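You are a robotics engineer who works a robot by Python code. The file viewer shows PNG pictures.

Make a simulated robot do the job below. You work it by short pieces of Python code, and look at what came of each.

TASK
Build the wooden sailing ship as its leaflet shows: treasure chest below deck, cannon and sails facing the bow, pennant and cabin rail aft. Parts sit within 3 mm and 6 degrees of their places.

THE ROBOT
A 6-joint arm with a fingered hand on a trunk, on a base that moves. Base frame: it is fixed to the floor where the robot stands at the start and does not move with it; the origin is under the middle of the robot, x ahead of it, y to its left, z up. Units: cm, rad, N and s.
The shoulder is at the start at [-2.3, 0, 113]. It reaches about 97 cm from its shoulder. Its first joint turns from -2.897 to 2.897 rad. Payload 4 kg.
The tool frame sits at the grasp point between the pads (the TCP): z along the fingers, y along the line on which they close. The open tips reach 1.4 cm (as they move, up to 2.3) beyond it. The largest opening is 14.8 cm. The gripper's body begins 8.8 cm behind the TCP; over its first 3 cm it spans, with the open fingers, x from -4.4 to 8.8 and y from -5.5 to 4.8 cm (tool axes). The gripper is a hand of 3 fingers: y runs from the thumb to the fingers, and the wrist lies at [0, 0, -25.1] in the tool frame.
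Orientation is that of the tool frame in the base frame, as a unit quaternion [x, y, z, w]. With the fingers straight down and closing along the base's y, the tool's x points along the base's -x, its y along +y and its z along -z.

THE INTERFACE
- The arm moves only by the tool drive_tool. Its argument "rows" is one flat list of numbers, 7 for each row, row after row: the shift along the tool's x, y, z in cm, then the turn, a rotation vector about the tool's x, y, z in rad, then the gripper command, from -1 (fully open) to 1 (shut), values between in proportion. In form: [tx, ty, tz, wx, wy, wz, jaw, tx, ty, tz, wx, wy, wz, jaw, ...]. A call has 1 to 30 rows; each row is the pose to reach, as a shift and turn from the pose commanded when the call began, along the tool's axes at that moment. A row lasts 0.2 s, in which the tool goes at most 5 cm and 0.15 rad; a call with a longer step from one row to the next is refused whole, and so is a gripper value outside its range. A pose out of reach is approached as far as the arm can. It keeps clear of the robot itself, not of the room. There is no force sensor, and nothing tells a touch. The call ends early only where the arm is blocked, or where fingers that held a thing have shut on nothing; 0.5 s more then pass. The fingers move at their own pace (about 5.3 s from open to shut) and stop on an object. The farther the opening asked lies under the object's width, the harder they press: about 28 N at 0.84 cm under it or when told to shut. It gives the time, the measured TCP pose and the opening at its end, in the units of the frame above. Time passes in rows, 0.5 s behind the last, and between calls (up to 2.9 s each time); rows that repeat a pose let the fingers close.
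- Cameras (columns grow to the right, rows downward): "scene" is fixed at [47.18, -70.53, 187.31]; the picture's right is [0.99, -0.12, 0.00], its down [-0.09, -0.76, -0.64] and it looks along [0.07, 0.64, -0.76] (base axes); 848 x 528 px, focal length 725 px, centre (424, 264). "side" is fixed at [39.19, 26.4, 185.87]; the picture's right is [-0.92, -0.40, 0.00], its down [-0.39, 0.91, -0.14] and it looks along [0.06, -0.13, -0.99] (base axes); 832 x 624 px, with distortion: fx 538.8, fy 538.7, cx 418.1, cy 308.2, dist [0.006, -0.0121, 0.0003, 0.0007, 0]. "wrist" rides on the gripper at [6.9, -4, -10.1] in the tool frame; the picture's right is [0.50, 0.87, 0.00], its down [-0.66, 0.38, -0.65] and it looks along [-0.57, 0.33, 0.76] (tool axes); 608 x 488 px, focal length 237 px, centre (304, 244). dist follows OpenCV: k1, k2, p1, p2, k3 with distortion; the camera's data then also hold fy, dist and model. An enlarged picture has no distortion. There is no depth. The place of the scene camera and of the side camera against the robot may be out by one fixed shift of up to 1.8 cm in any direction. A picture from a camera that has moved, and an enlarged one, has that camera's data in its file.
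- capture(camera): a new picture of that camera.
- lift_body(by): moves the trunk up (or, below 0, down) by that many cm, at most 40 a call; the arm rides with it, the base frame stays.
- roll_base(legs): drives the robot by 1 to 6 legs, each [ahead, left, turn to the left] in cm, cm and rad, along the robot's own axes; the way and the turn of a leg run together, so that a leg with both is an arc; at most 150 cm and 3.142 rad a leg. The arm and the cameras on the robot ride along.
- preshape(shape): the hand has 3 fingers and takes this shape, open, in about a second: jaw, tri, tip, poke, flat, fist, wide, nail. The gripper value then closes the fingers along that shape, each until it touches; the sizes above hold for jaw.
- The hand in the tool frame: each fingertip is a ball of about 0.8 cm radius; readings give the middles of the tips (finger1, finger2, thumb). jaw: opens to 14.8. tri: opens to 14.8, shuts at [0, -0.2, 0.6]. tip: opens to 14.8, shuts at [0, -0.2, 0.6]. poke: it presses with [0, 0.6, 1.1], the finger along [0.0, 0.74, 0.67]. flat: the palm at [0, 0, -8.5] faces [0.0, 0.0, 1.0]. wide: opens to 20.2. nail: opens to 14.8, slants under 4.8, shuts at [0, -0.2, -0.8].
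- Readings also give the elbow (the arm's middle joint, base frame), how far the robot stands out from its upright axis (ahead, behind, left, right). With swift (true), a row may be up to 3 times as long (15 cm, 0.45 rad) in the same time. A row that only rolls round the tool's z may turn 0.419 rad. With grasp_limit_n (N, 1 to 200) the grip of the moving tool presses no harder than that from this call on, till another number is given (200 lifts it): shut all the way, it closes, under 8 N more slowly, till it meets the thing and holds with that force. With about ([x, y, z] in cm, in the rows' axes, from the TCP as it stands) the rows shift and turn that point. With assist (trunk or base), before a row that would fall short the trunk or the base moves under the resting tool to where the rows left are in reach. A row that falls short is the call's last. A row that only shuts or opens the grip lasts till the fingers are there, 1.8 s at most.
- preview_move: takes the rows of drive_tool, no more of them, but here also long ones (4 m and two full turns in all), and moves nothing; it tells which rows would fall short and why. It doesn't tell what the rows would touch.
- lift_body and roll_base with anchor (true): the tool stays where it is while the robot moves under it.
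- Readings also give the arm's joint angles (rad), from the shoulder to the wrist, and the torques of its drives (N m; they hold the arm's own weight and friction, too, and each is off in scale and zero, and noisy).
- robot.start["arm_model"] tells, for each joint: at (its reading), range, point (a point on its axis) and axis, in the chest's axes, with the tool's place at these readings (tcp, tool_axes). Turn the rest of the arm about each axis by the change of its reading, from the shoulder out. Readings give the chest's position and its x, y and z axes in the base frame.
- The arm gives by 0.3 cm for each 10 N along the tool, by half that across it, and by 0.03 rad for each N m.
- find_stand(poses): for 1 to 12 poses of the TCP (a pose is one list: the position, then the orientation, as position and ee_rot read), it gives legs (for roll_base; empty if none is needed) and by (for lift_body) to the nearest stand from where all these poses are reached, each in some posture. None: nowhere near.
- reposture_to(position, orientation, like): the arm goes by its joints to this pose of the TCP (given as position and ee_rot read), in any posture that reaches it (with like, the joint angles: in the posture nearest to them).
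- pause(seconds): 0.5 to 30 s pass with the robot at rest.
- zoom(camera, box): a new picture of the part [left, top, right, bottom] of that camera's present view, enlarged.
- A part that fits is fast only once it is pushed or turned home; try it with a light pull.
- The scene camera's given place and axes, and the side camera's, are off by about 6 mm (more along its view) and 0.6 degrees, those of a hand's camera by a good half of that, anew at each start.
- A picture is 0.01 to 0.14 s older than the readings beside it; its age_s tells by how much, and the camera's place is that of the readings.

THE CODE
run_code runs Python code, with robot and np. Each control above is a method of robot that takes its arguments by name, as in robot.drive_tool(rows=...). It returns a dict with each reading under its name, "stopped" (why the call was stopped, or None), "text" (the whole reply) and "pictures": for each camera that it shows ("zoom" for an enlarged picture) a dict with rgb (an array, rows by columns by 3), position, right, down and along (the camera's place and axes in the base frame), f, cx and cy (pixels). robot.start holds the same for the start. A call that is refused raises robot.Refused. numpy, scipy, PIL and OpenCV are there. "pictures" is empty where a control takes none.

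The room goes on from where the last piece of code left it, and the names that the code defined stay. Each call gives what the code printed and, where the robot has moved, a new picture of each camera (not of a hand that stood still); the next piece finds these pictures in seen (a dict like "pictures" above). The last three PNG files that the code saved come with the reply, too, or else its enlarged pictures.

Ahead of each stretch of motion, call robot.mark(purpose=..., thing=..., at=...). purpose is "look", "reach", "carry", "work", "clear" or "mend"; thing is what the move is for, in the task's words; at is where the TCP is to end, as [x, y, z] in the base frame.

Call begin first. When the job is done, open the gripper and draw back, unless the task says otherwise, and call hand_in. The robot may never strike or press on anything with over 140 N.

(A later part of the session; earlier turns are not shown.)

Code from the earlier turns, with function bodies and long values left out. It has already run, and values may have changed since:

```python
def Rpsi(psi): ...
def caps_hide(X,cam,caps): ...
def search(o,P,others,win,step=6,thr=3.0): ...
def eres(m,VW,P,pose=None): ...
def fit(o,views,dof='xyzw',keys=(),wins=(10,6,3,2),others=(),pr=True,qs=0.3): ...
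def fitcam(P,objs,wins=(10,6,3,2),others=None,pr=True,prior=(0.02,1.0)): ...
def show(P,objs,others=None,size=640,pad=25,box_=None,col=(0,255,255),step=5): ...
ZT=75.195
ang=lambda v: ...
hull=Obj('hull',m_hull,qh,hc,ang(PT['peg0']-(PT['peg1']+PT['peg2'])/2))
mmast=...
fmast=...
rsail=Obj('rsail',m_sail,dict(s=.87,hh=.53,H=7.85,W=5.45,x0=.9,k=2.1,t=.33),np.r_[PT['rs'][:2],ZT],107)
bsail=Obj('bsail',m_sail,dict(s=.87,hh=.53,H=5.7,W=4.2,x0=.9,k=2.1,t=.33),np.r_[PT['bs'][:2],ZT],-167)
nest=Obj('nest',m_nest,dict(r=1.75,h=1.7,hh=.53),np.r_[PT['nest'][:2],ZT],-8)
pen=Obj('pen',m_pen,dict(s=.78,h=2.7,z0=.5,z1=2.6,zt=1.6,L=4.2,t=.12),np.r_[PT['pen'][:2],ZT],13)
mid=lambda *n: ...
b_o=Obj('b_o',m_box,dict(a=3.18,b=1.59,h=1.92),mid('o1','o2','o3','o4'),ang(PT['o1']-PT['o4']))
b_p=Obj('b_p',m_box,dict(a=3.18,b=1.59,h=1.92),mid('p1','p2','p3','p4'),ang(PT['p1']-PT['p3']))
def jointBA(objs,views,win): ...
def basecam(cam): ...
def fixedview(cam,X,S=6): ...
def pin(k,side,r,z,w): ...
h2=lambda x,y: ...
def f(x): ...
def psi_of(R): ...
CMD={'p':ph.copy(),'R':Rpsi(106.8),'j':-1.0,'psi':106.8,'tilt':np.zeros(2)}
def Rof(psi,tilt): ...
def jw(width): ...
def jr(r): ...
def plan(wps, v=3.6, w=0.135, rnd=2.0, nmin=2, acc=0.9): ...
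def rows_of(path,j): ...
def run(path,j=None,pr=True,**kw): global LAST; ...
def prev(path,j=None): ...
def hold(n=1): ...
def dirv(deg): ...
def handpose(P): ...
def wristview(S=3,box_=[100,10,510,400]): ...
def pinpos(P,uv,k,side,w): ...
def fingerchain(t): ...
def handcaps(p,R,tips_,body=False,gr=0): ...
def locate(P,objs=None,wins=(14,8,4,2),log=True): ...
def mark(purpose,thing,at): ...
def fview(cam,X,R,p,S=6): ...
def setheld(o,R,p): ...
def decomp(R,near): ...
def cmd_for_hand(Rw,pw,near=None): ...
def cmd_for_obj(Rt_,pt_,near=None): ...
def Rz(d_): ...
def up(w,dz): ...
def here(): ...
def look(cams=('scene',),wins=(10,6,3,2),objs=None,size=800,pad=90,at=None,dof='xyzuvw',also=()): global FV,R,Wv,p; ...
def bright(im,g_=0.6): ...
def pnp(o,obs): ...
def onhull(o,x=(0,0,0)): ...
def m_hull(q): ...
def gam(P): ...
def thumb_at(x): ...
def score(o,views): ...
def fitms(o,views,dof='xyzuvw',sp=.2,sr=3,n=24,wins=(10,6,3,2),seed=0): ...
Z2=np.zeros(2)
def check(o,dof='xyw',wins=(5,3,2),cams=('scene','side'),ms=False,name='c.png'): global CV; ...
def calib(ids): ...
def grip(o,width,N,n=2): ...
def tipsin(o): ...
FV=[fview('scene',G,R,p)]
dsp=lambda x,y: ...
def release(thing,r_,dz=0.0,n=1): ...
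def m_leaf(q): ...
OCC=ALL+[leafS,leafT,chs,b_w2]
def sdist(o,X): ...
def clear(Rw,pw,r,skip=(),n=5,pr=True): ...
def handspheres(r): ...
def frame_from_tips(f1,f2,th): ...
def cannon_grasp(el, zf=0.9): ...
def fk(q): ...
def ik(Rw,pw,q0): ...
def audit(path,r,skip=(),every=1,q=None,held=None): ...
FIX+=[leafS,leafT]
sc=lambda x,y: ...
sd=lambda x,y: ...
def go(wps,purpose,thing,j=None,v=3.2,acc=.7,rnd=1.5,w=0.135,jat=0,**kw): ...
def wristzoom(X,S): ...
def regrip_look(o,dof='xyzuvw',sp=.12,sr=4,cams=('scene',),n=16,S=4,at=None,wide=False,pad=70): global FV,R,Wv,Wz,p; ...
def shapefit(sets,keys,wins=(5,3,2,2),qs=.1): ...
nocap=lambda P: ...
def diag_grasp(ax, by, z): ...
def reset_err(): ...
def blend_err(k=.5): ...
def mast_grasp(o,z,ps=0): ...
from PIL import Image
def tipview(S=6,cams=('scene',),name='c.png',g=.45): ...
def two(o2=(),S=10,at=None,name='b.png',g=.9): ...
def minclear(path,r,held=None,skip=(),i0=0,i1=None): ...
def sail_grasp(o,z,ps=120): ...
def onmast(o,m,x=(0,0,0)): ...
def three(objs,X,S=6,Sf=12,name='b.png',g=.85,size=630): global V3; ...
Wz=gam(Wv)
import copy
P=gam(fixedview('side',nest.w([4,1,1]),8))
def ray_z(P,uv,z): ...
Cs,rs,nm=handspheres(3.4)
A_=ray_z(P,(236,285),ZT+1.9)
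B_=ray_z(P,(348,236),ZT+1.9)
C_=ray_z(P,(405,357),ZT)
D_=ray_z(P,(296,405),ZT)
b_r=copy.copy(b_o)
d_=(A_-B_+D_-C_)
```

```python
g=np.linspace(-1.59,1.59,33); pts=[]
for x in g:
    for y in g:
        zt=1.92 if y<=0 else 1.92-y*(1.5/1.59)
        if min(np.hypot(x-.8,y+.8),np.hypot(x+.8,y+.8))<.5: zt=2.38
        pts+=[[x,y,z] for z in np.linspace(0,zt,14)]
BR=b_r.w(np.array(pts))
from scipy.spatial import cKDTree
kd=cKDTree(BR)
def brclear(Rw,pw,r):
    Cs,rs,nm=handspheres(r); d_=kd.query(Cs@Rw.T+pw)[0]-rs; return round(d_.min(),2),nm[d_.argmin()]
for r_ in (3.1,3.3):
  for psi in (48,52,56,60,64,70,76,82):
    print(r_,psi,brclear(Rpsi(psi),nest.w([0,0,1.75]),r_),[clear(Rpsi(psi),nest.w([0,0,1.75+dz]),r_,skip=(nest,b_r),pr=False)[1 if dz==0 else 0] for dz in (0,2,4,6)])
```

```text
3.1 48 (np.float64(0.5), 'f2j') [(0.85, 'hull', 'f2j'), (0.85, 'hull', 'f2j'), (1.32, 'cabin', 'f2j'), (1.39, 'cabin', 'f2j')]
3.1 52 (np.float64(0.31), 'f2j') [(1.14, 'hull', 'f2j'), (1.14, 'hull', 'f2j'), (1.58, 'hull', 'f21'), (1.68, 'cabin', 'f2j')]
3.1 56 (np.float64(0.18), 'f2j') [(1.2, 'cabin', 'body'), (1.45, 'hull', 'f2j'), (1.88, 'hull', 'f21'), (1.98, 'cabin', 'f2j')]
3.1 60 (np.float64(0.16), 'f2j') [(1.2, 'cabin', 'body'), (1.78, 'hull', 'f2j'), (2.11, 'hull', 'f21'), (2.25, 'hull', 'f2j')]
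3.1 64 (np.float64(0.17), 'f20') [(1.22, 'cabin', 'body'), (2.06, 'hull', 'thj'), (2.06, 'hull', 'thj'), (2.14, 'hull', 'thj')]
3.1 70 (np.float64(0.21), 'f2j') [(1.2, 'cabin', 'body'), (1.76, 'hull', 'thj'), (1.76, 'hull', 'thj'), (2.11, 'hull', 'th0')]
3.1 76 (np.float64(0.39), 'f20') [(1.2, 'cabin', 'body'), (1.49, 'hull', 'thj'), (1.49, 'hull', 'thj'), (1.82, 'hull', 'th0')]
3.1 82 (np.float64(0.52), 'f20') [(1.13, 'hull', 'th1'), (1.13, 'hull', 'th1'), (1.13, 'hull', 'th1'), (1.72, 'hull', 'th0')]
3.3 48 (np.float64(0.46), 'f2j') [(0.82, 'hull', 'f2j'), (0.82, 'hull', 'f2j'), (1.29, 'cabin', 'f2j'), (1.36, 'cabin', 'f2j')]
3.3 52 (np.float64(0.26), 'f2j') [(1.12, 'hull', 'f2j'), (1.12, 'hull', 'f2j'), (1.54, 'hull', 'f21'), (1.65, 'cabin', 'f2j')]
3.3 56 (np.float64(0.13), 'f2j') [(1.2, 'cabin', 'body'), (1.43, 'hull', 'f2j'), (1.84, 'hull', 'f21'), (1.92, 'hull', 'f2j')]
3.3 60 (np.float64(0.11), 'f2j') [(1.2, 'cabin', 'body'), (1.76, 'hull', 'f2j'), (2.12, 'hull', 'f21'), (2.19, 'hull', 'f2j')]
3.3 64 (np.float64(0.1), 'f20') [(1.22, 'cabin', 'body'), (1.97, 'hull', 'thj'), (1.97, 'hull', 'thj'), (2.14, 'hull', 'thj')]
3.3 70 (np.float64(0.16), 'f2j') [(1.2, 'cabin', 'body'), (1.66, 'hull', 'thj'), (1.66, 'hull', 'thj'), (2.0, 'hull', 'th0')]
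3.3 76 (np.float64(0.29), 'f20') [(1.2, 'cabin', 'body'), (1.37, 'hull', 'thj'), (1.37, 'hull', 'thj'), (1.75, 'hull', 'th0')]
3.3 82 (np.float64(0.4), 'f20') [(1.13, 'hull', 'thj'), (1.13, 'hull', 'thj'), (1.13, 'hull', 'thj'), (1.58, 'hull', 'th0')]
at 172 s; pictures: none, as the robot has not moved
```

```python
tg=cmd_for_hand(Rpsi(84),nest.w([0,0,1.75]),84); t0=CMD['tilt'].copy()
wps=[up(here(),6.8),(np.r_[hull.w([3,-8.5,0])[:2],98.2],64,t0*.5),(np.r_[hull.w([-8,-9.8,0])[:2],98],74,t0*.1),(np.r_[hull.w([-19.6,-4.2,0])[:2],90.5],83,Z2),up(tg,8),tg]
path=plan(wps,v=3.2,acc=.45,rnd=1.2,w=.14); print(len(path)); audit(path,3.3,skip=(b_r,))
```

```text
25
0 [73.9 -7.3 89.8 56.2] [ 0.46  0.78  1.36 -0.07  1.05 -1.11] [(0.63, 'bsail', 'th0'), (1.28, 'fmast', 'f10')] 
1 [73.9 -7.3 90.4 56.2] [ 0.46  0.77  1.36 -0.07  1.06 -1.11] [(0.63, 'bsail', 'th0'), (1.28, 'fmast', 'f10')] 
2 [73.9 -7.3 91.5 56.2] [ 0.46  0.76  1.36 -0.07  1.08 -1.11] [(0.68, 'bsail', 'f20'), (1.28, 'fmast', 'f10')] 
3 [73.9 -7.3 93.1 56.2] [ 0.47  0.73  1.36 -0.07  1.11 -1.12] [(1.07, 'bsail', 'f20'), (1.28, 'fmast', 'f10')] 
4 [73.8 -7.4 95.  56.2] [ 0.47  0.7   1.35 -0.07  1.14 -1.12] [(1.61, 'fmast', 'f20'), (2.58, 'bsail', 'f20')] 
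5 [72.7 -7.5 96.5 57.2] [ 0.48  0.65  1.41 -0.06  1.13 -1.15] [(2.19, 'fmast', 'f20'), (3.34, 'mmast', 'f11')] 
6 [70.  -8.  97.1 59.5] [ 0.5   0.56  1.55 -0.04  1.05 -1.23] [(2.48, 'fmast', 'f20'), (2.64, 'mmast', 'f11')] 
7 [67.  -8.4 97.8 62.1] [ 0.54  0.48  1.69 -0.02  0.96 -1.32] [(4.25, 'fmast', 'f20'), (5.06, 'mmast', 'f1j')] 
8 [64.4 -7.9 98.2 64.8] [ 0.55  0.4   1.81  0.01  0.89 -1.39] [(5.83, 'bsail', 'f20'), (5.89, 'fmast', 'f2j')] 
9 [62.6 -5.5 98.1 67.6] [ 0.52  0.34  1.92  0.02  0.83 -1.42] [(3.3, 'mmast', 'f2j'), (4.97, 'rsail', 'f20')] 
10 [60.8 -2.9 98.1 70.5] [ 0.47  0.28  2.01  0.04  0.78 -1.44] [(3.27, 'mmast', 'f21'), (3.27, 'rsail', 'f20')] 
11 [59.1 -0.3 97.9 73.2] [ 0.43  0.23  2.1   0.06  0.72 -1.45] [(2.57, 'rsail', 'f20'), (3.43, 'mmast', 'f21')] 
12 [58.5  2.3 96.8 75.4] [ 0.36  0.23  2.14  0.06  0.67 -1.43] [(2.59, 'rsail', 'f20'), (2.9, 'mmast', 'f2j')] 
13 [58.4  5.  95.3 77.3] [ 0.29  0.25  2.16  0.05  0.62 -1.39] [(3.55, 'rsail', 'th0'), (5.18, 'mmast', 'f2j')] 
14 [58.3  7.7 93.7 79.2] [ 0.22  0.28  2.17  0.05  0.57 -1.35] [(3.4, 'rsail', 'thj'), (5.79, 'cabin', 'f20')] 
15 [58.2 10.4 92.1 81.1] [ 0.15  0.32  2.17  0.04  0.53 -1.31] [(4.24, 'rsail', 'th1'), (5.07, 'cabin', 'f20')] 
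16 [58.2 12.8 90.3 82.8] [ 0.1   0.36  2.17  0.03  0.48 -1.27] [(4.7, 'cabin', 'th0'), (5.23, 'rsail', 'th1')] 
17 [58.8 13.6 87.6 83.5] [ 0.08  0.44  2.15  0.02  0.43 -1.26] [(3.29, 'cabin', 'th0'), (4.83, 'hull', 'f20')] 
18 [59.4 13.9 84.8 83.9] [ 0.07  0.52  2.12  0.03  0.37 -1.27] [(2.06, 'hull', 'th0'), (2.29, 'cabin', 'thj')] 
19 [59.5 14.  82.4 84. ] [ 0.07  0.58  2.11  0.03  0.33 -1.27] [(1.36, 'hull', 'th0'), (2.13, 'cabin', 'thj')] 
20 [59.5 14.  80.4 84. ] [ 0.07  0.63  2.1   0.03  0.28 -1.28] [(1.05, 'hull', 'th1'), (2.07, 'nest', 'f10')] 
21 [59.5 14.  78.9 84. ] [ 0.07  0.67  2.09  0.04  0.26 -1.28] [(0.69, 'nest', 'f20'), (1.05, 'hull', 'th1')] 
22 [59.5 14.  77.8 84. ] [ 0.07  0.7   2.08  0.04  0.24 -1.28] [(0.69, 'nest', 'f20'), (1.05, 'hull', 'th1')] 
23 [59.5 14.  77.1 84. ] [ 0.07  0.72  2.07  0.04  0.22 -1.28] [(0.55, 'table', 'f10'), (0.69, 'nest', 'f20')] 
24 [59.5 14.  76.9 84. ] [ 0.07  0.72  2.07  0.04  0.22 -1.28] [(0.33, 'table', 'f10'), (0.69, 'nest', 'f20')]
at 172 s; pictures: none, as the robot has not moved
```

```python
tg=cmd_for_hand(Rpsi(82),nest.w([0,0,1.78]),82)
wps[-3:]=[(np.r_[hull.w([-19.9,-4.2,0])[:2],90.5],81.5,Z2),up(tg,8.5),tg]
go(wps,'reach',"crow's nest",jr(3.25),v=3.2,acc=.4,rnd=1.2,w=.14,jat=9)
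regrip_look(nest,'xyw',sp=.05,sr=.6,S=4,n=4,cams=('scene','side'))
check(bsail,'xyzuvw',name=None)
three([nest,b_r],nest.w([0,0,1]),S=4,Sf=8)
```

```text
26 rows t 177.9 cmd [59.462 13.953 76.955] read [59.66, 13.81, 76.85] w 4.84 [[2.78, 1.55, 0.58], [-2.82, 1.57, 0.63], [0.01, -3.34, 0.58]] q [0.072, 0.723, 0.0, 2.075, 0.037, 0.218, -1.243] tq [-0.48, -21.77, 0.9, -1.19, -0.11, -0.01, -0.01]
cam [-0.139  0.238 -0.19 ] [-0.012 -0.081  0.096] 408 415 0.26
hand [59.42  13.911 77.03 ] psi 81.81 err [-0.042 -0.041  0.075] [-0.139  0.238 -0.19 ]
scores [0.67 0.67 0.67 0.67]
nest [59.47  14.043 75.195] [-10.46   0.     0.  ] {} [(216, 216, 0.43), (32, 33, 0.42)]
tips in nest [[-2.87, 1.3, 1.26], [2.73, 1.54, 1.19], [0.09, -3.48, 1.27]]
nest on hull [-19.679  -2.557  -6.167] [51.55  0.    0.  ]
bsail [73.425 -6.712 84.992] [-62.54  -0.06  -0.05] {} [(511, 522, 0.15), (358, 362, 0.16)]
bsail on hull [5.197 0.024 3.63 ] [-0.53 -0.06 -0.05]
at 178 s; pictures: scene, wrist, side, b.png
```

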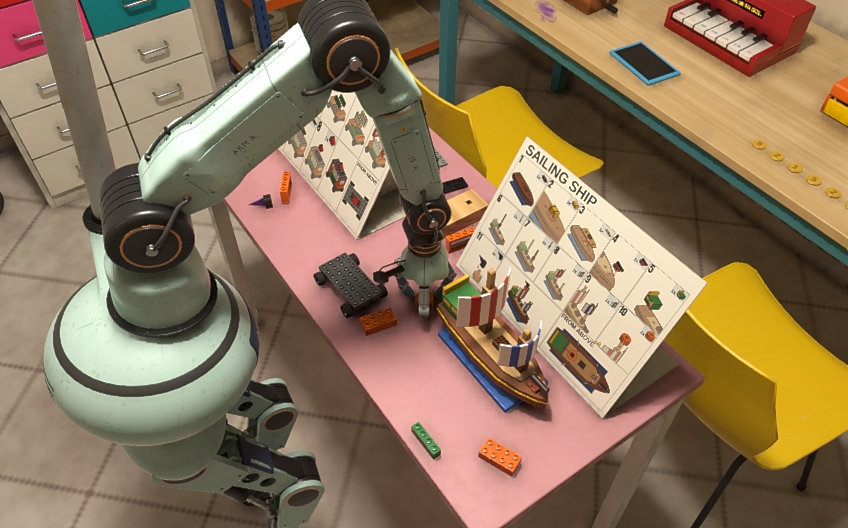

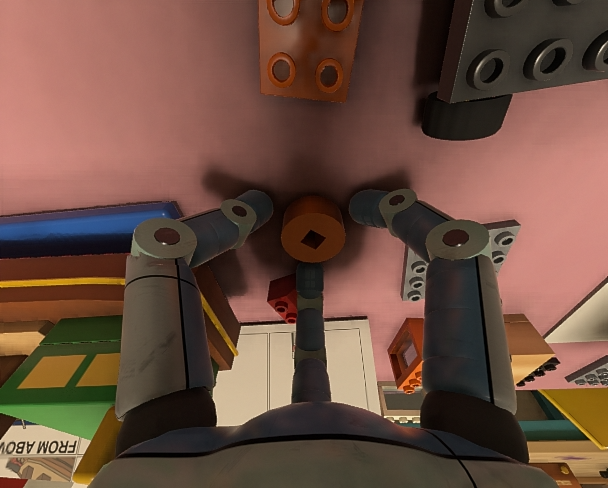

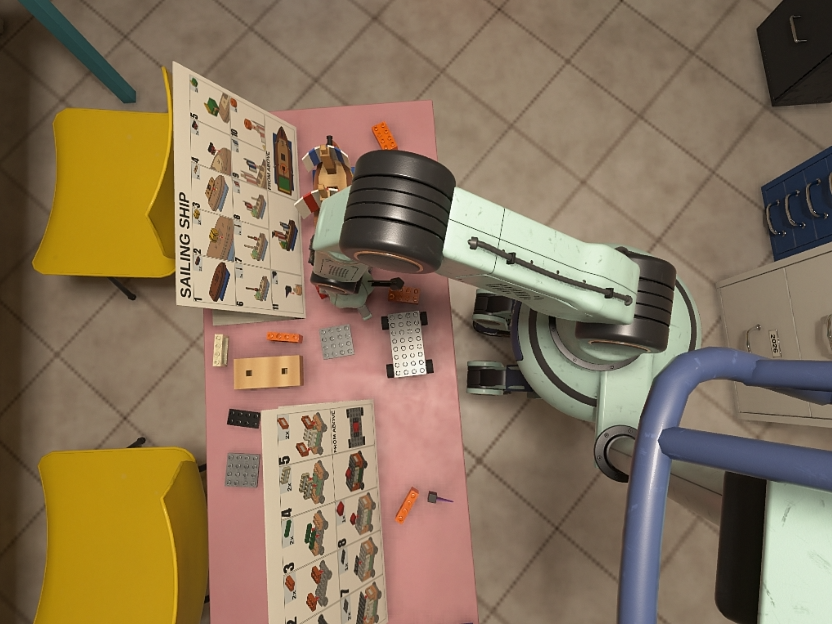

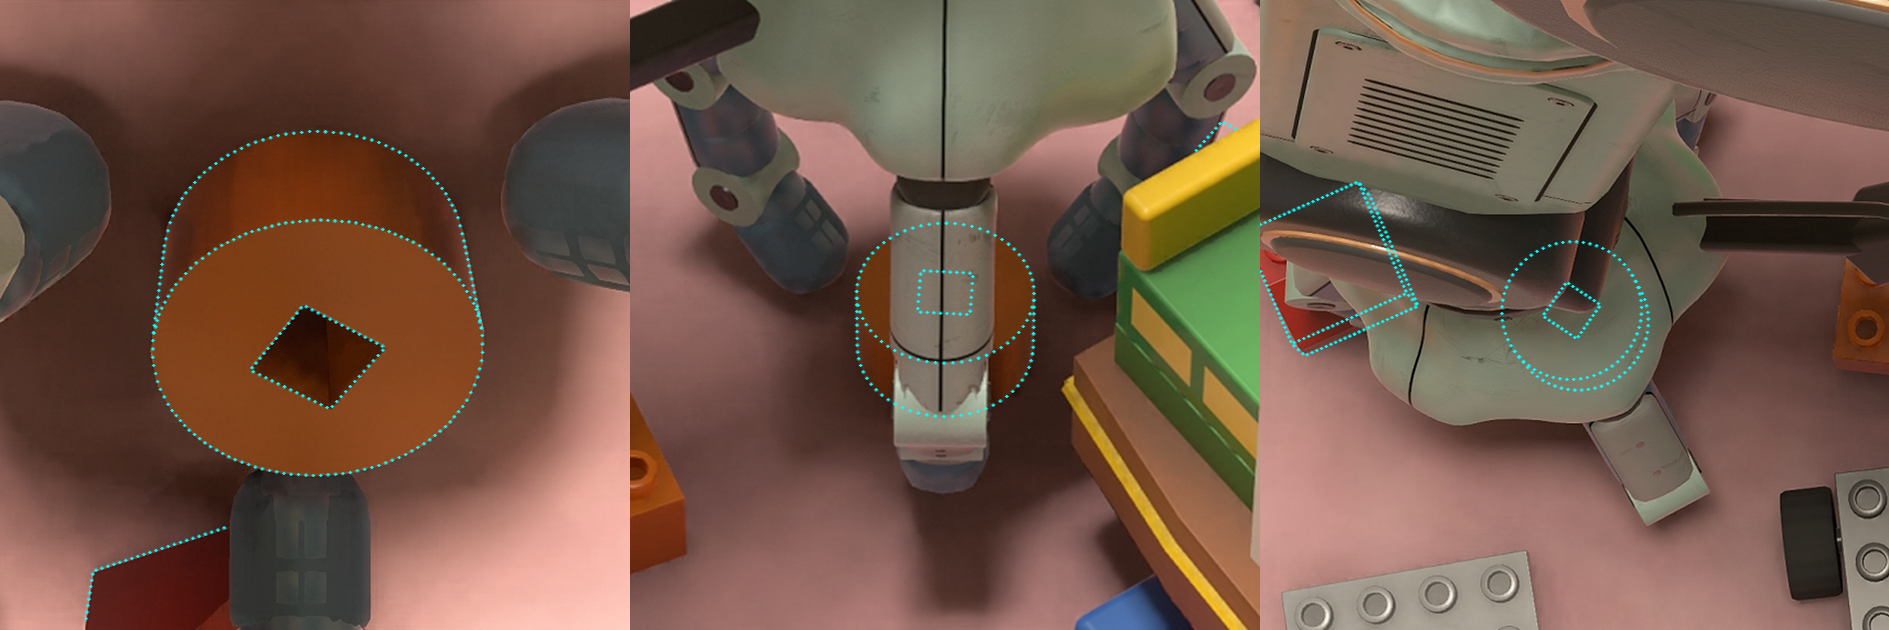

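```python
mark('reach',"crow's nest",CMD['p'])
r_=grip(nest,2.9,6,n=3)
regrip_look(nest,'xyzuvw',sp=.08,sr=2,S=4,n=10,cams=('scene',))
```

```text
in hand [-0.038  0.143  1.835] [-92.27  -0.21   0.18]
3 rows t 179.3 cmd [59.462 13.953 76.955] read [59.64, 13.82, 76.87] w 3.32 [[2.1, 1.2, 0.52], [-2.06, 1.2, 0.67], [-0.01, -2.21, 0.48]] q [0.072, 0.723, 0.0, 2.075, 0.037, 0.216, -1.243] tq [0.27, -21.4, 0.52, -1.69, -0.03, 0.01, -0.08]
cam [-0.011 -0.024  0.006] [-0.025  0.01   0.021] 268 270 0.16
hand [59.398 13.92  77.054] psi 81.82 err [-0.063 -0.032  0.099] [-0.149  0.214 -0.184]
scores [0.74 0.74 0.74 0.74 0.74 0.74 0.74 0.74]
nest [59.403 14.029 75.335] [-11.45   0.13   0.08] {} [(172, 172, 0.26), (29, 30, 0.56)]
in hand [0.005 0.114 1.719] [-93.26  -0.05   0.27]
tips in nest [[-2.15, 0.97, 1.2], [2.0, 1.21, 1.04], [0.15, -2.31, 1.25]]
nest on hull [-19.698  -2.622  -6.027] [50.56  0.13  0.08]
at 179 s; pictures: scene, wrist, side, b.png
```

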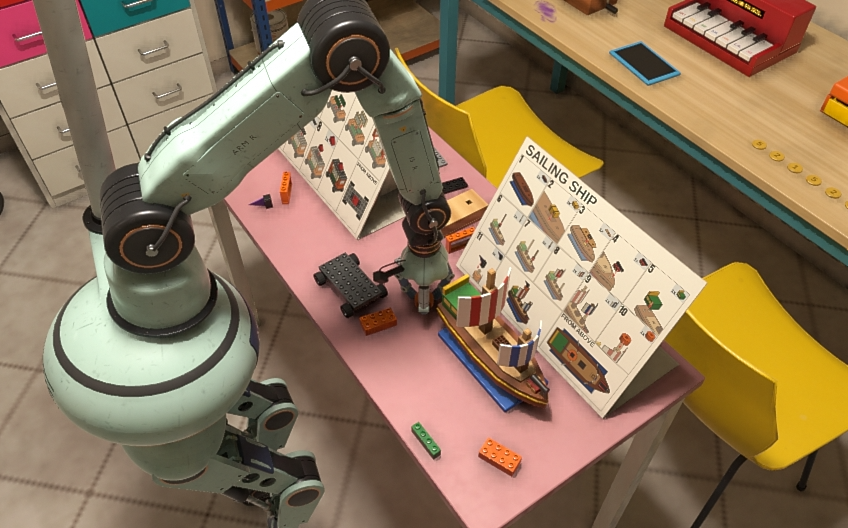

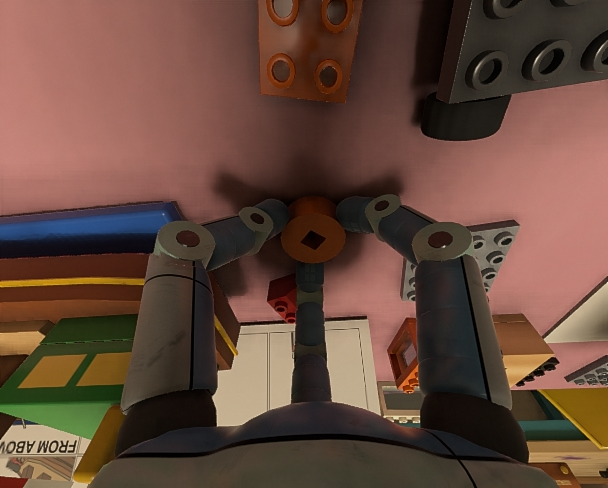

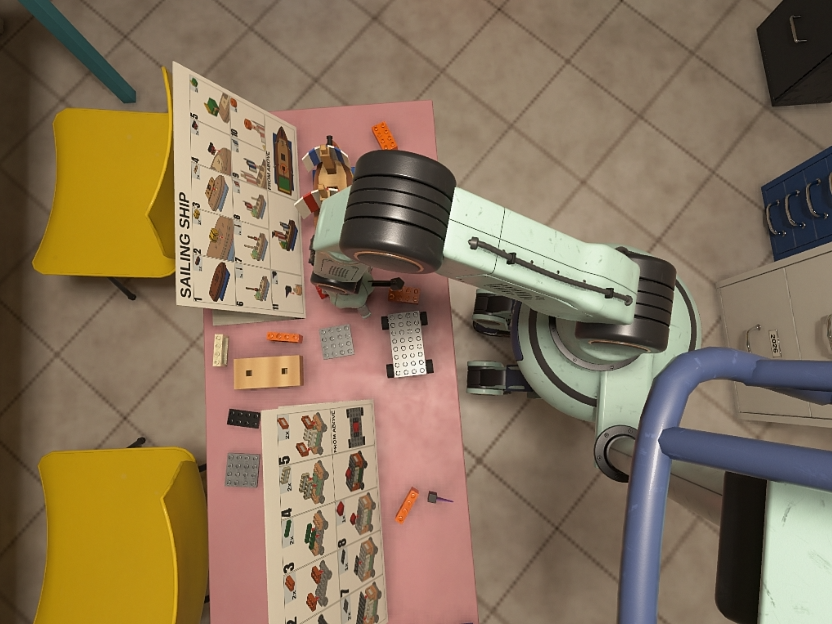

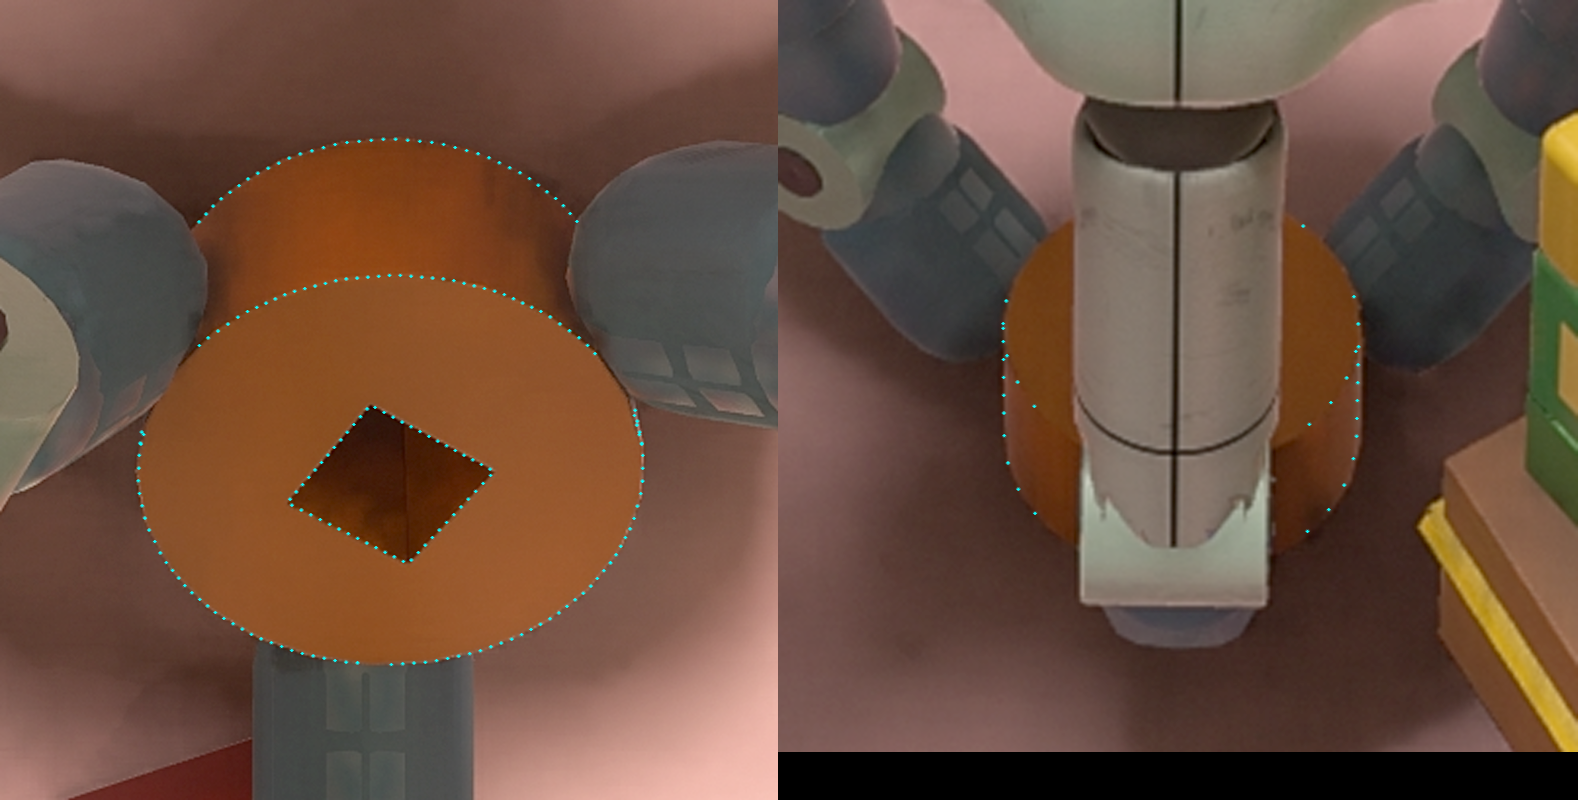

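```python
check(mmast,'xyzuvw',cams=('scene',),name=None); mmast.p=hull.w([-4.518,0.0,.621]); check(mmast,'uvw',cams=('scene',),name=None)
reset_err()
tg=cmd_for_obj(Rz(29.2),hull.w([-4.518,-0.01,.621+mmast.q['H']]),120); print(tg)
wps=[up(here(),10),(np.array([61.,12,96.5]),98,Z2),(np.array([65.5,6,102.6]),114,Z2),(tg[0]+[-.3,.4,2.2],tg[1],tg[2]),up(tg,0.6)]
path=plan(wps,v=2.8,acc=.4,rnd=1.1,w=.13); print(len(path))
a_,b_=minclear(path,2.4,nest,skip=(b_r,),i0=7,i1=-4); assert a_>1.5 and b_>1.3
go(wps,'carry',"crow's nest",v=2.8,acc=.4,rnd=1.1,w=.13)
regrip_look(nest,'xyzuvw',sp=.08,sr=2,S=4,n=12,cams=('scene','side'))
fit(mmast,[Wz]+FV,'xyuvw',wins=(4,3,2),others=OCC); onhull(mmast); onmast(nest,mmast)
three([nest,mmast],nest.p,S=5)
```

```text
mmast [69.038  2.539 81.168] [29.49 -1.2   1.26] {} [(29, 29, 0.04)]
mmast on hull [-5.031  0.492 -0.194] [91.5  -1.2   1.26]
mmast [68.844  1.856 81.983] [29.5   0.37 -0.29] {} [(45, 51, 0.1)]
mmast on hull [-4.518  0.     0.621] [91.51  0.37 -0.29]
(array([ 68.897,   1.676, 100.013]), np.float64(122.46053366338963), array([-0.005, -0.002]))
20
[(2.59, 'mmast', 'th0', 15), (2.75, 'mmast', 'th0', 14), (3.33, 'cabin', 'th0', 7)] [(2.28, 'mmast', 15), (2.81, 'mmast', 14), (3.84, 'cabin', 7)]
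20 rows t 183.6 cmd [ 68.897   1.676 100.613] read [69.09, 1.81, 100.52] w 3.33 [[2.01, 1.28, 0.61], [-2.06, 1.2, 0.67], [-0.01, -2.21, 0.48]] q [0.365, 0.37, 0.0, 1.759, 0.049, 0.89, -2.234] tq [0.98, -20.51, 0.38, -3.97, -0.04, -0.1, -0.05]
cam [-0.212 -0.047 -0.196] [-0.002  0.089  0.055] 1847 1888 0.25
hand [ 68.93    1.805 100.663] psi 122.26 err [0.033 0.129 0.05 ] [-0.212 -0.047 -0.196]
scores [0.75 0.75 0.75 0.75 0.75 0.75 0.75 0.75]
nest [68.859  1.928 98.926] [29.05  0.03 -0.6 ] {} [(166, 169, 0.23), (45, 45, 0.76), (36, 37, 0.31)]
in hand [-0.01   0.156  1.736] [-93.21  -0.08  -0.12]
tips in nest [[-2.08, 1.01, 1.13], [1.99, 1.15, 1.07], [0.13, -2.37, 1.25]]
nest on hull [-4.574  0.047 17.564] [91.06  0.03 -0.6 ]
mmast [68.847  1.819 81.983] [29.72  0.03 -0.05] {} [(27, 27, 0.08), (33, 36, 0.09), (36, 36, 0.15)]
mmast on hull [-4.484 -0.015  0.621] [91.73  0.03 -0.05]
nest on mmast [-0.075  0.054  0.613] [89.33  0.   -0.55]
at 184 s; pictures: scene, wrist, side, b.png
```

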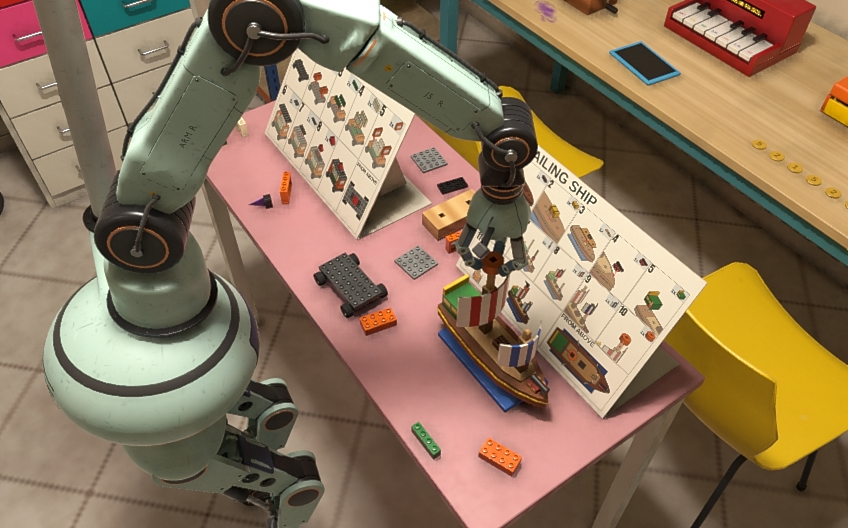

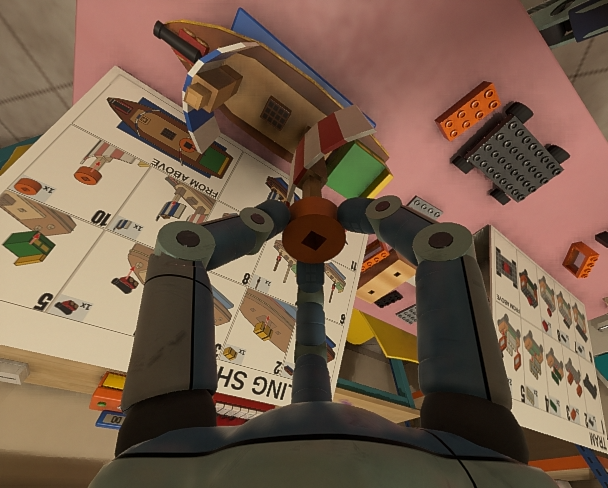

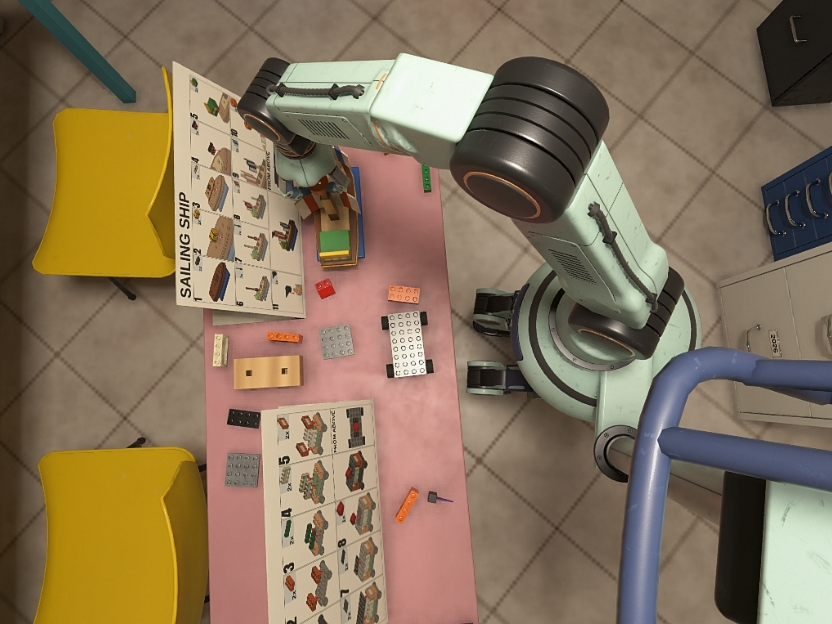

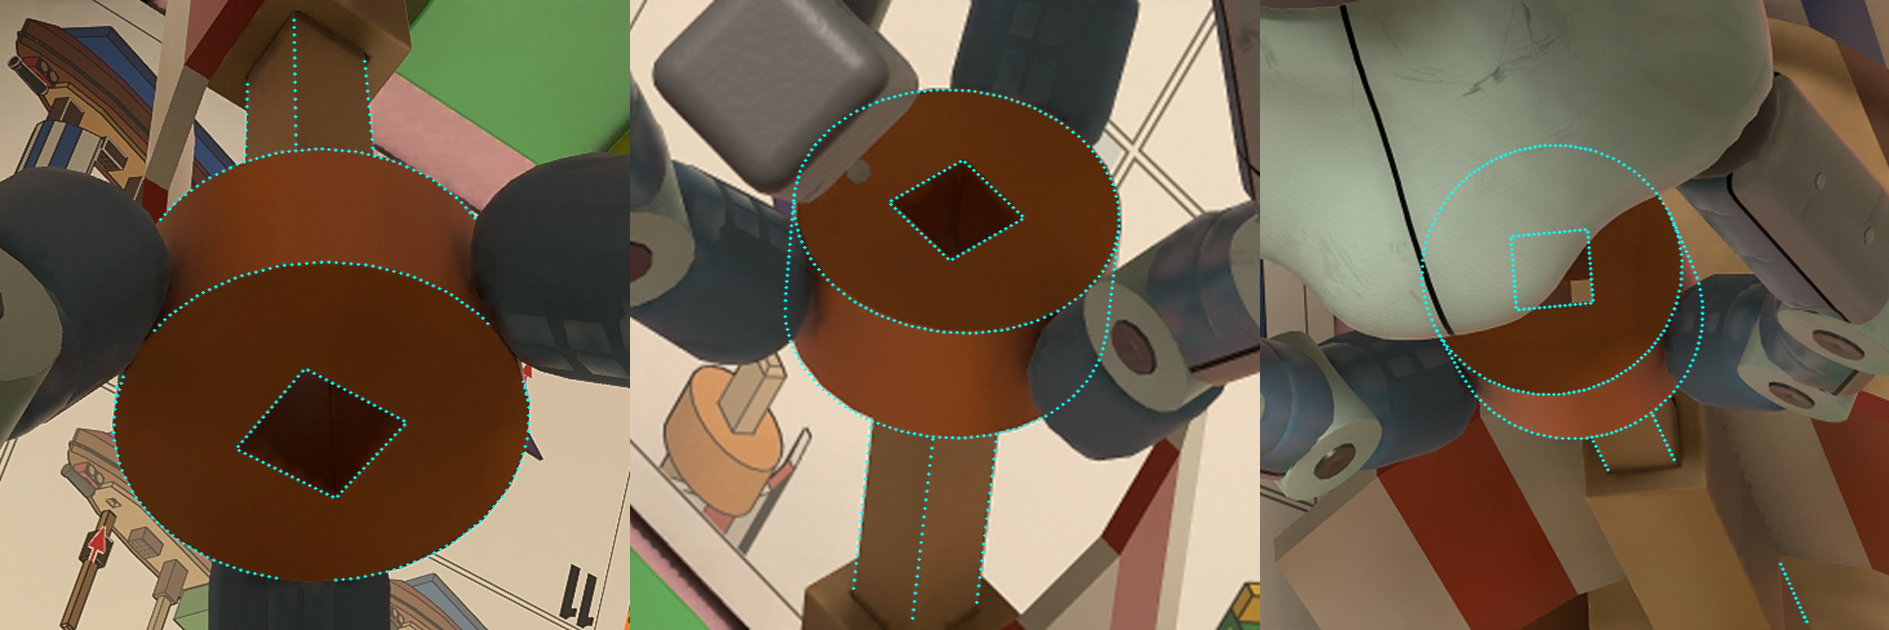

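```python
blend_err(.3)
tg=cmd_for_obj(mmast.R@Rz(-.2),mmast.w([0,0,12.0])); print(tg)
go([up(tg,4.6),tg],'carry',"crow's nest",v=.45,acc=.1,rnd=.05,w=.02)
regrip_look(nest,'xyzuvw',sp=.08,sr=2,S=4,n=12,cams=('scene','side')); onmast(nest,mmast); print(mmast.loc(nest.p))
three([nest,mmast,rsail],nest.p,S=4,Sf=10)
```

```text
(array([68.9  ,  1.574, 95.678]), np.float64(122.87033083504855), array([0.003, 0.003]))
16 rows t 187.1 cmd [68.9    1.574 95.678] read [69.05, 1.71, 95.58] w 3.35 [[2.01, 1.28, 0.61], [-2.1, 1.29, 0.63], [-0.01, -2.21, 0.48]] q [0.368, 0.449, 0.0, 1.791, 0.066, 0.785, -2.262] tq [0.72, -20.27, 0.72, -3.62, -0.05, -0.1, -0.05]
cam [ 0.021  0.086 -0.01 ] [ 0.016 -0.036  0.059] 1936 2111 0.26
hand [68.928  1.661 95.775] psi 122.72 err [0.028 0.087 0.097] [-0.128  0.053 -0.147]
scores [0.75 0.75 0.75 0.75 0.75 0.75 0.75 0.75]
nest [68.82   1.791 94.045] [30.36  0.32 -0.08] {} [(141, 141, 0.27), (32, 32, 0.49), (23, 23, 0.23)]
in hand [0.016 0.163 1.73 ] [-92.37   0.15  -0.21]
tips in nest [[-2.04, 1.03, 1.12], [2.07, 1.21, 1.11], [0.12, -2.37, 1.24]]
nest on hull [-4.472 -0.051 12.683] [92.37  0.32 -0.08]
nest on mmast [ 0.028 -0.045 -4.268] [90.64  0.29 -0.02]
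[-0.043 -0.022 12.062]
at 187 s; pictures: scene, wrist, side, b.png
```

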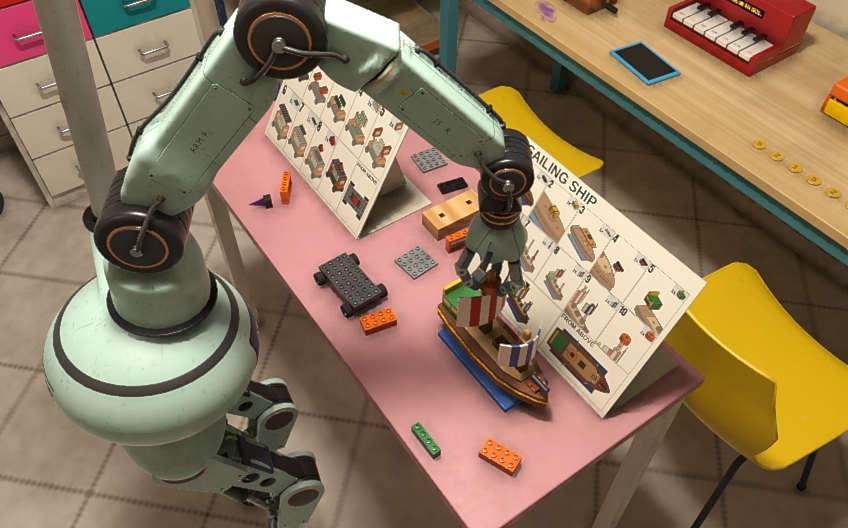

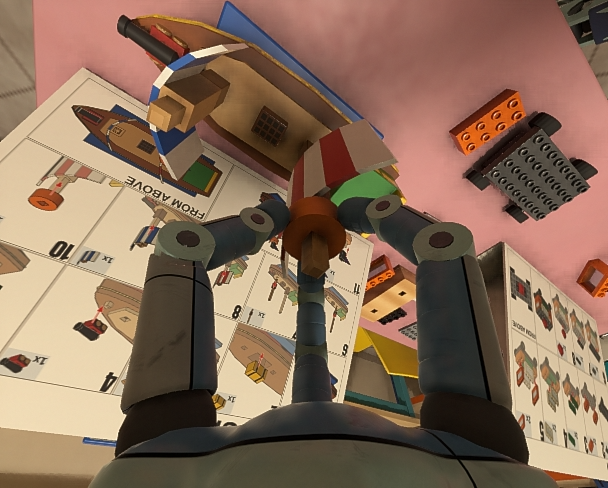

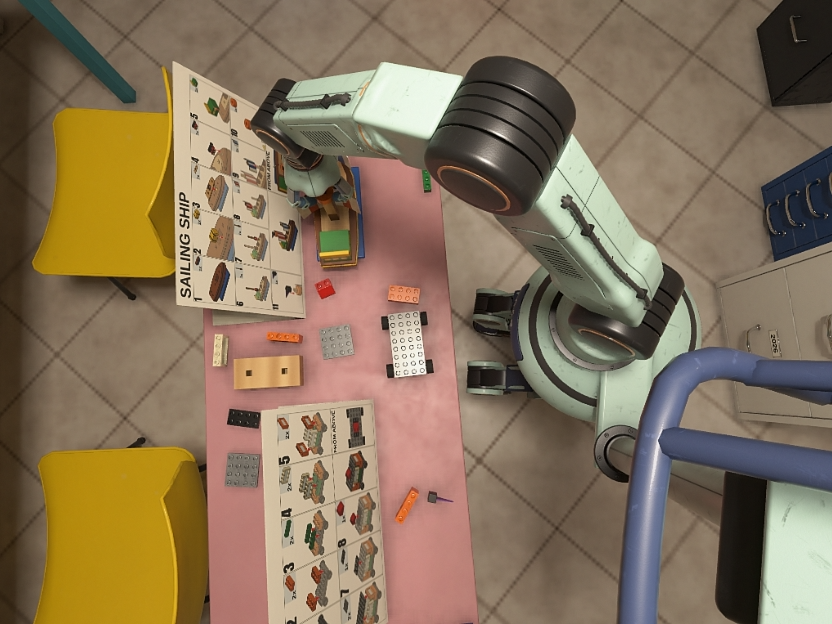

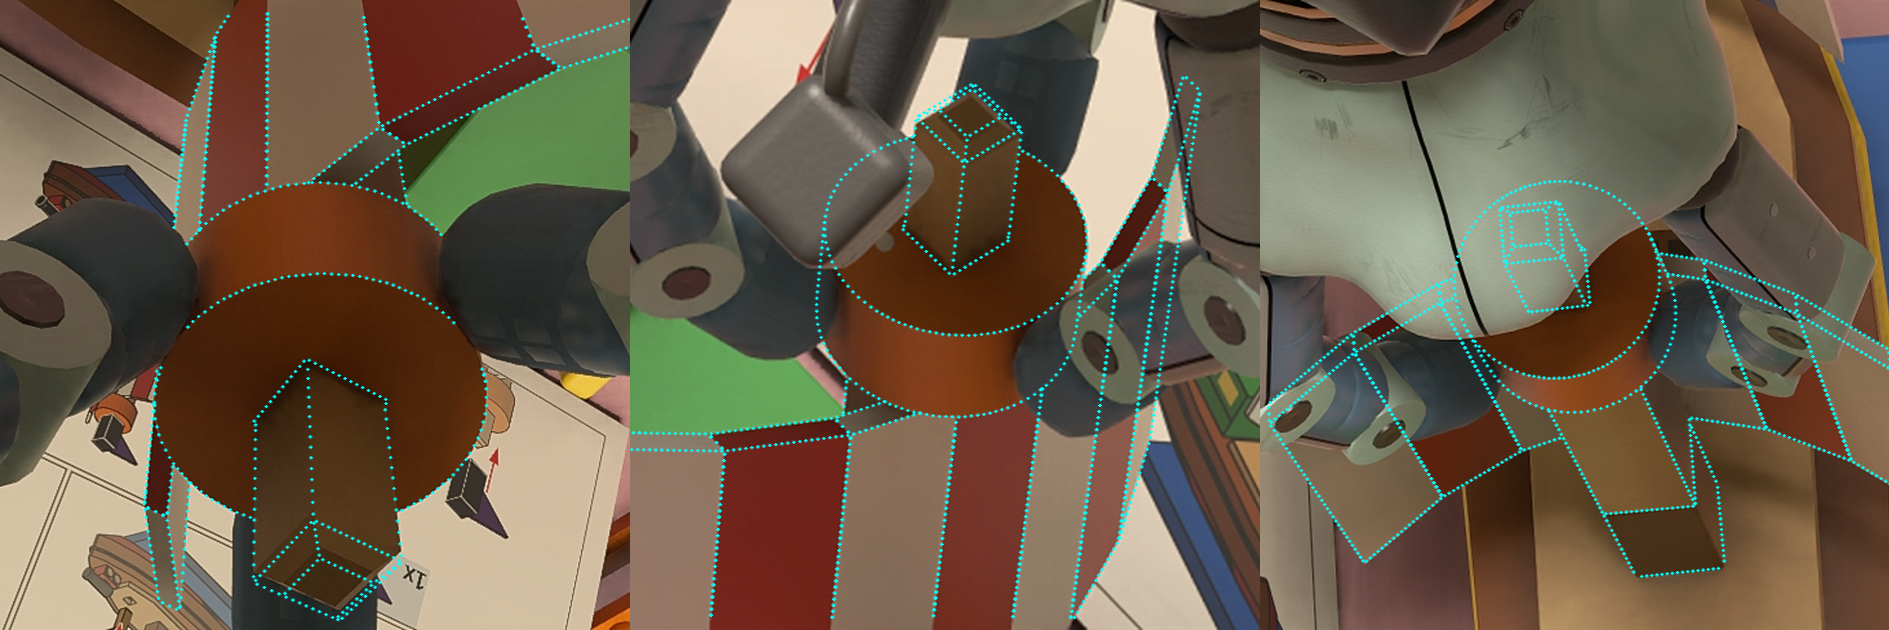

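```python
release("crow's nest",3.3)
regrip_look(nest,'xyzuvw',sp=.05,sr=1,S=4,n=6,cams=('scene','side')); print(mmast.loc(nest.p)); FIX.append(nest)
mmast.q['H']=16.22; mmast.build(); fit(mmast,[Wz]+FV,'xyw',keys=('H',),wins=(6,4,3,2),others=OCC); onhull(mmast)
check(pen,'xyw'); print(pen.q)
reset_err()
def pen_grasp(ps,cdir,z=1.6): return pen.R@Rpsi(ps),pen.w(0.16*dirv(cdir)+[0,0,z+.6])
for ps,cd in ((165,225),(195,135)):
    Rg,pg=pen_grasp(ps,cd)
    for r_ in (2.8,3.3): print(ps,r_,[clear(Rg,pg+[0,0,dz],r_,pr=False)[:3] for dz in (0,2)])
```

```text
1 rows t 188.1 cmd [68.9    1.574 95.678] read [69.03, 1.7, 95.58] w 5.1 [[2.9, 1.61, 0.63], [-2.81, 1.65, 0.63], [0.07, -3.32, 0.47]] q [0.368, 0.449, 0.0, 1.791, 0.066, 0.785, -2.262] tq [1.02, -20.32, 0.64, -3.72, -0.04, -0.04, -0.05]
cam [ 0.011 -0.012  0.016] [-0.033 -0.006 -0.012] 2000 2157 0.27
hand [68.896  1.659 95.765] psi 122.74 err [-0.005  0.084  0.087] [-0.117  0.041 -0.132]
scores [0.77 0.77 0.77 0.76 0.76 0.76]
nest [68.82   1.807 94.002] [30.04  0.08 -0.12] {} [(180, 181, 0.32), (44, 44, 0.31), (34, 34, 0.2)]
tips in nest [[-2.98, 1.3, 1.14], [2.72, 1.61, 1.14], [0.07, -3.49, 1.28]]
nest on hull [-4.486 -0.044 12.64 ] [92.05  0.08 -0.12]
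[-0.035 -0.008 12.019]
mmast [68.845  1.81  81.983] [29.58  0.03 -0.05] {'H': 16.217} [(94, 109, 0.25), (40, 41, 0.33), (26, 27, 0.35)]
mmast on hull [-4.477 -0.02   0.621] [91.58  0.03 -0.05]
pen [29.091 44.585 75.195] [12.21  0.    0.  ] {} [(88, 88, 0.09), (84, 85, 0.15)]
pen on hull [-60.906 -15.047  -6.167] [74.22  0.    0.  ]
{'s': np.float64(0.7960155112109557), 'h': np.float64(2.7791533485955706), 'z0': np.float64(0.39596683963204726), 'z1': np.float64(2.8032254667309764), 'zt': np.float64(1.7030298576010265), 'L': np.float64(4.198536084854133), 't': 0.12}
165 2.8 [[(-0.76, 'b_w', 'thj'), (0.78, 'table', 'f10'), (0.98, 'pen', 'f20')], [(-0.37, 'b_w', 'th0'), (1.15, 'pen', 'f10'), (2.78, 'table', 'f10')]]
165 3.3 [[(-0.79, 'b_w', 'thj'), (0.78, 'table', 'f10'), (1.47, 'pen', 'f20')], [(-0.41, 'b_w', 'th0'), (1.51, 'pen', 'f10'), (2.78, 'table', 'f10')]]
195 2.8 [[(-1.06, 'b_w', 'thj'), (0.78, 'table', 'f10'), (0.98, 'pen', 'f10')], [(-0.33, 'b_w', 'th0'), (1.15, 'pen', 'f20'), (2.78, 'table', 'f10')]]
195 3.3 [[(-1.21, 'b_w', 'th0'), (0.78, 'table', 'f10'), (1.47, 'pen', 'f10')], [(-0.63, 'b_w', 'th0'), (1.51, 'pen', 'f20'), (2.78, 'table', 'f10')]]
at 188 s; pictures: scene, wrist, side, c.png
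```

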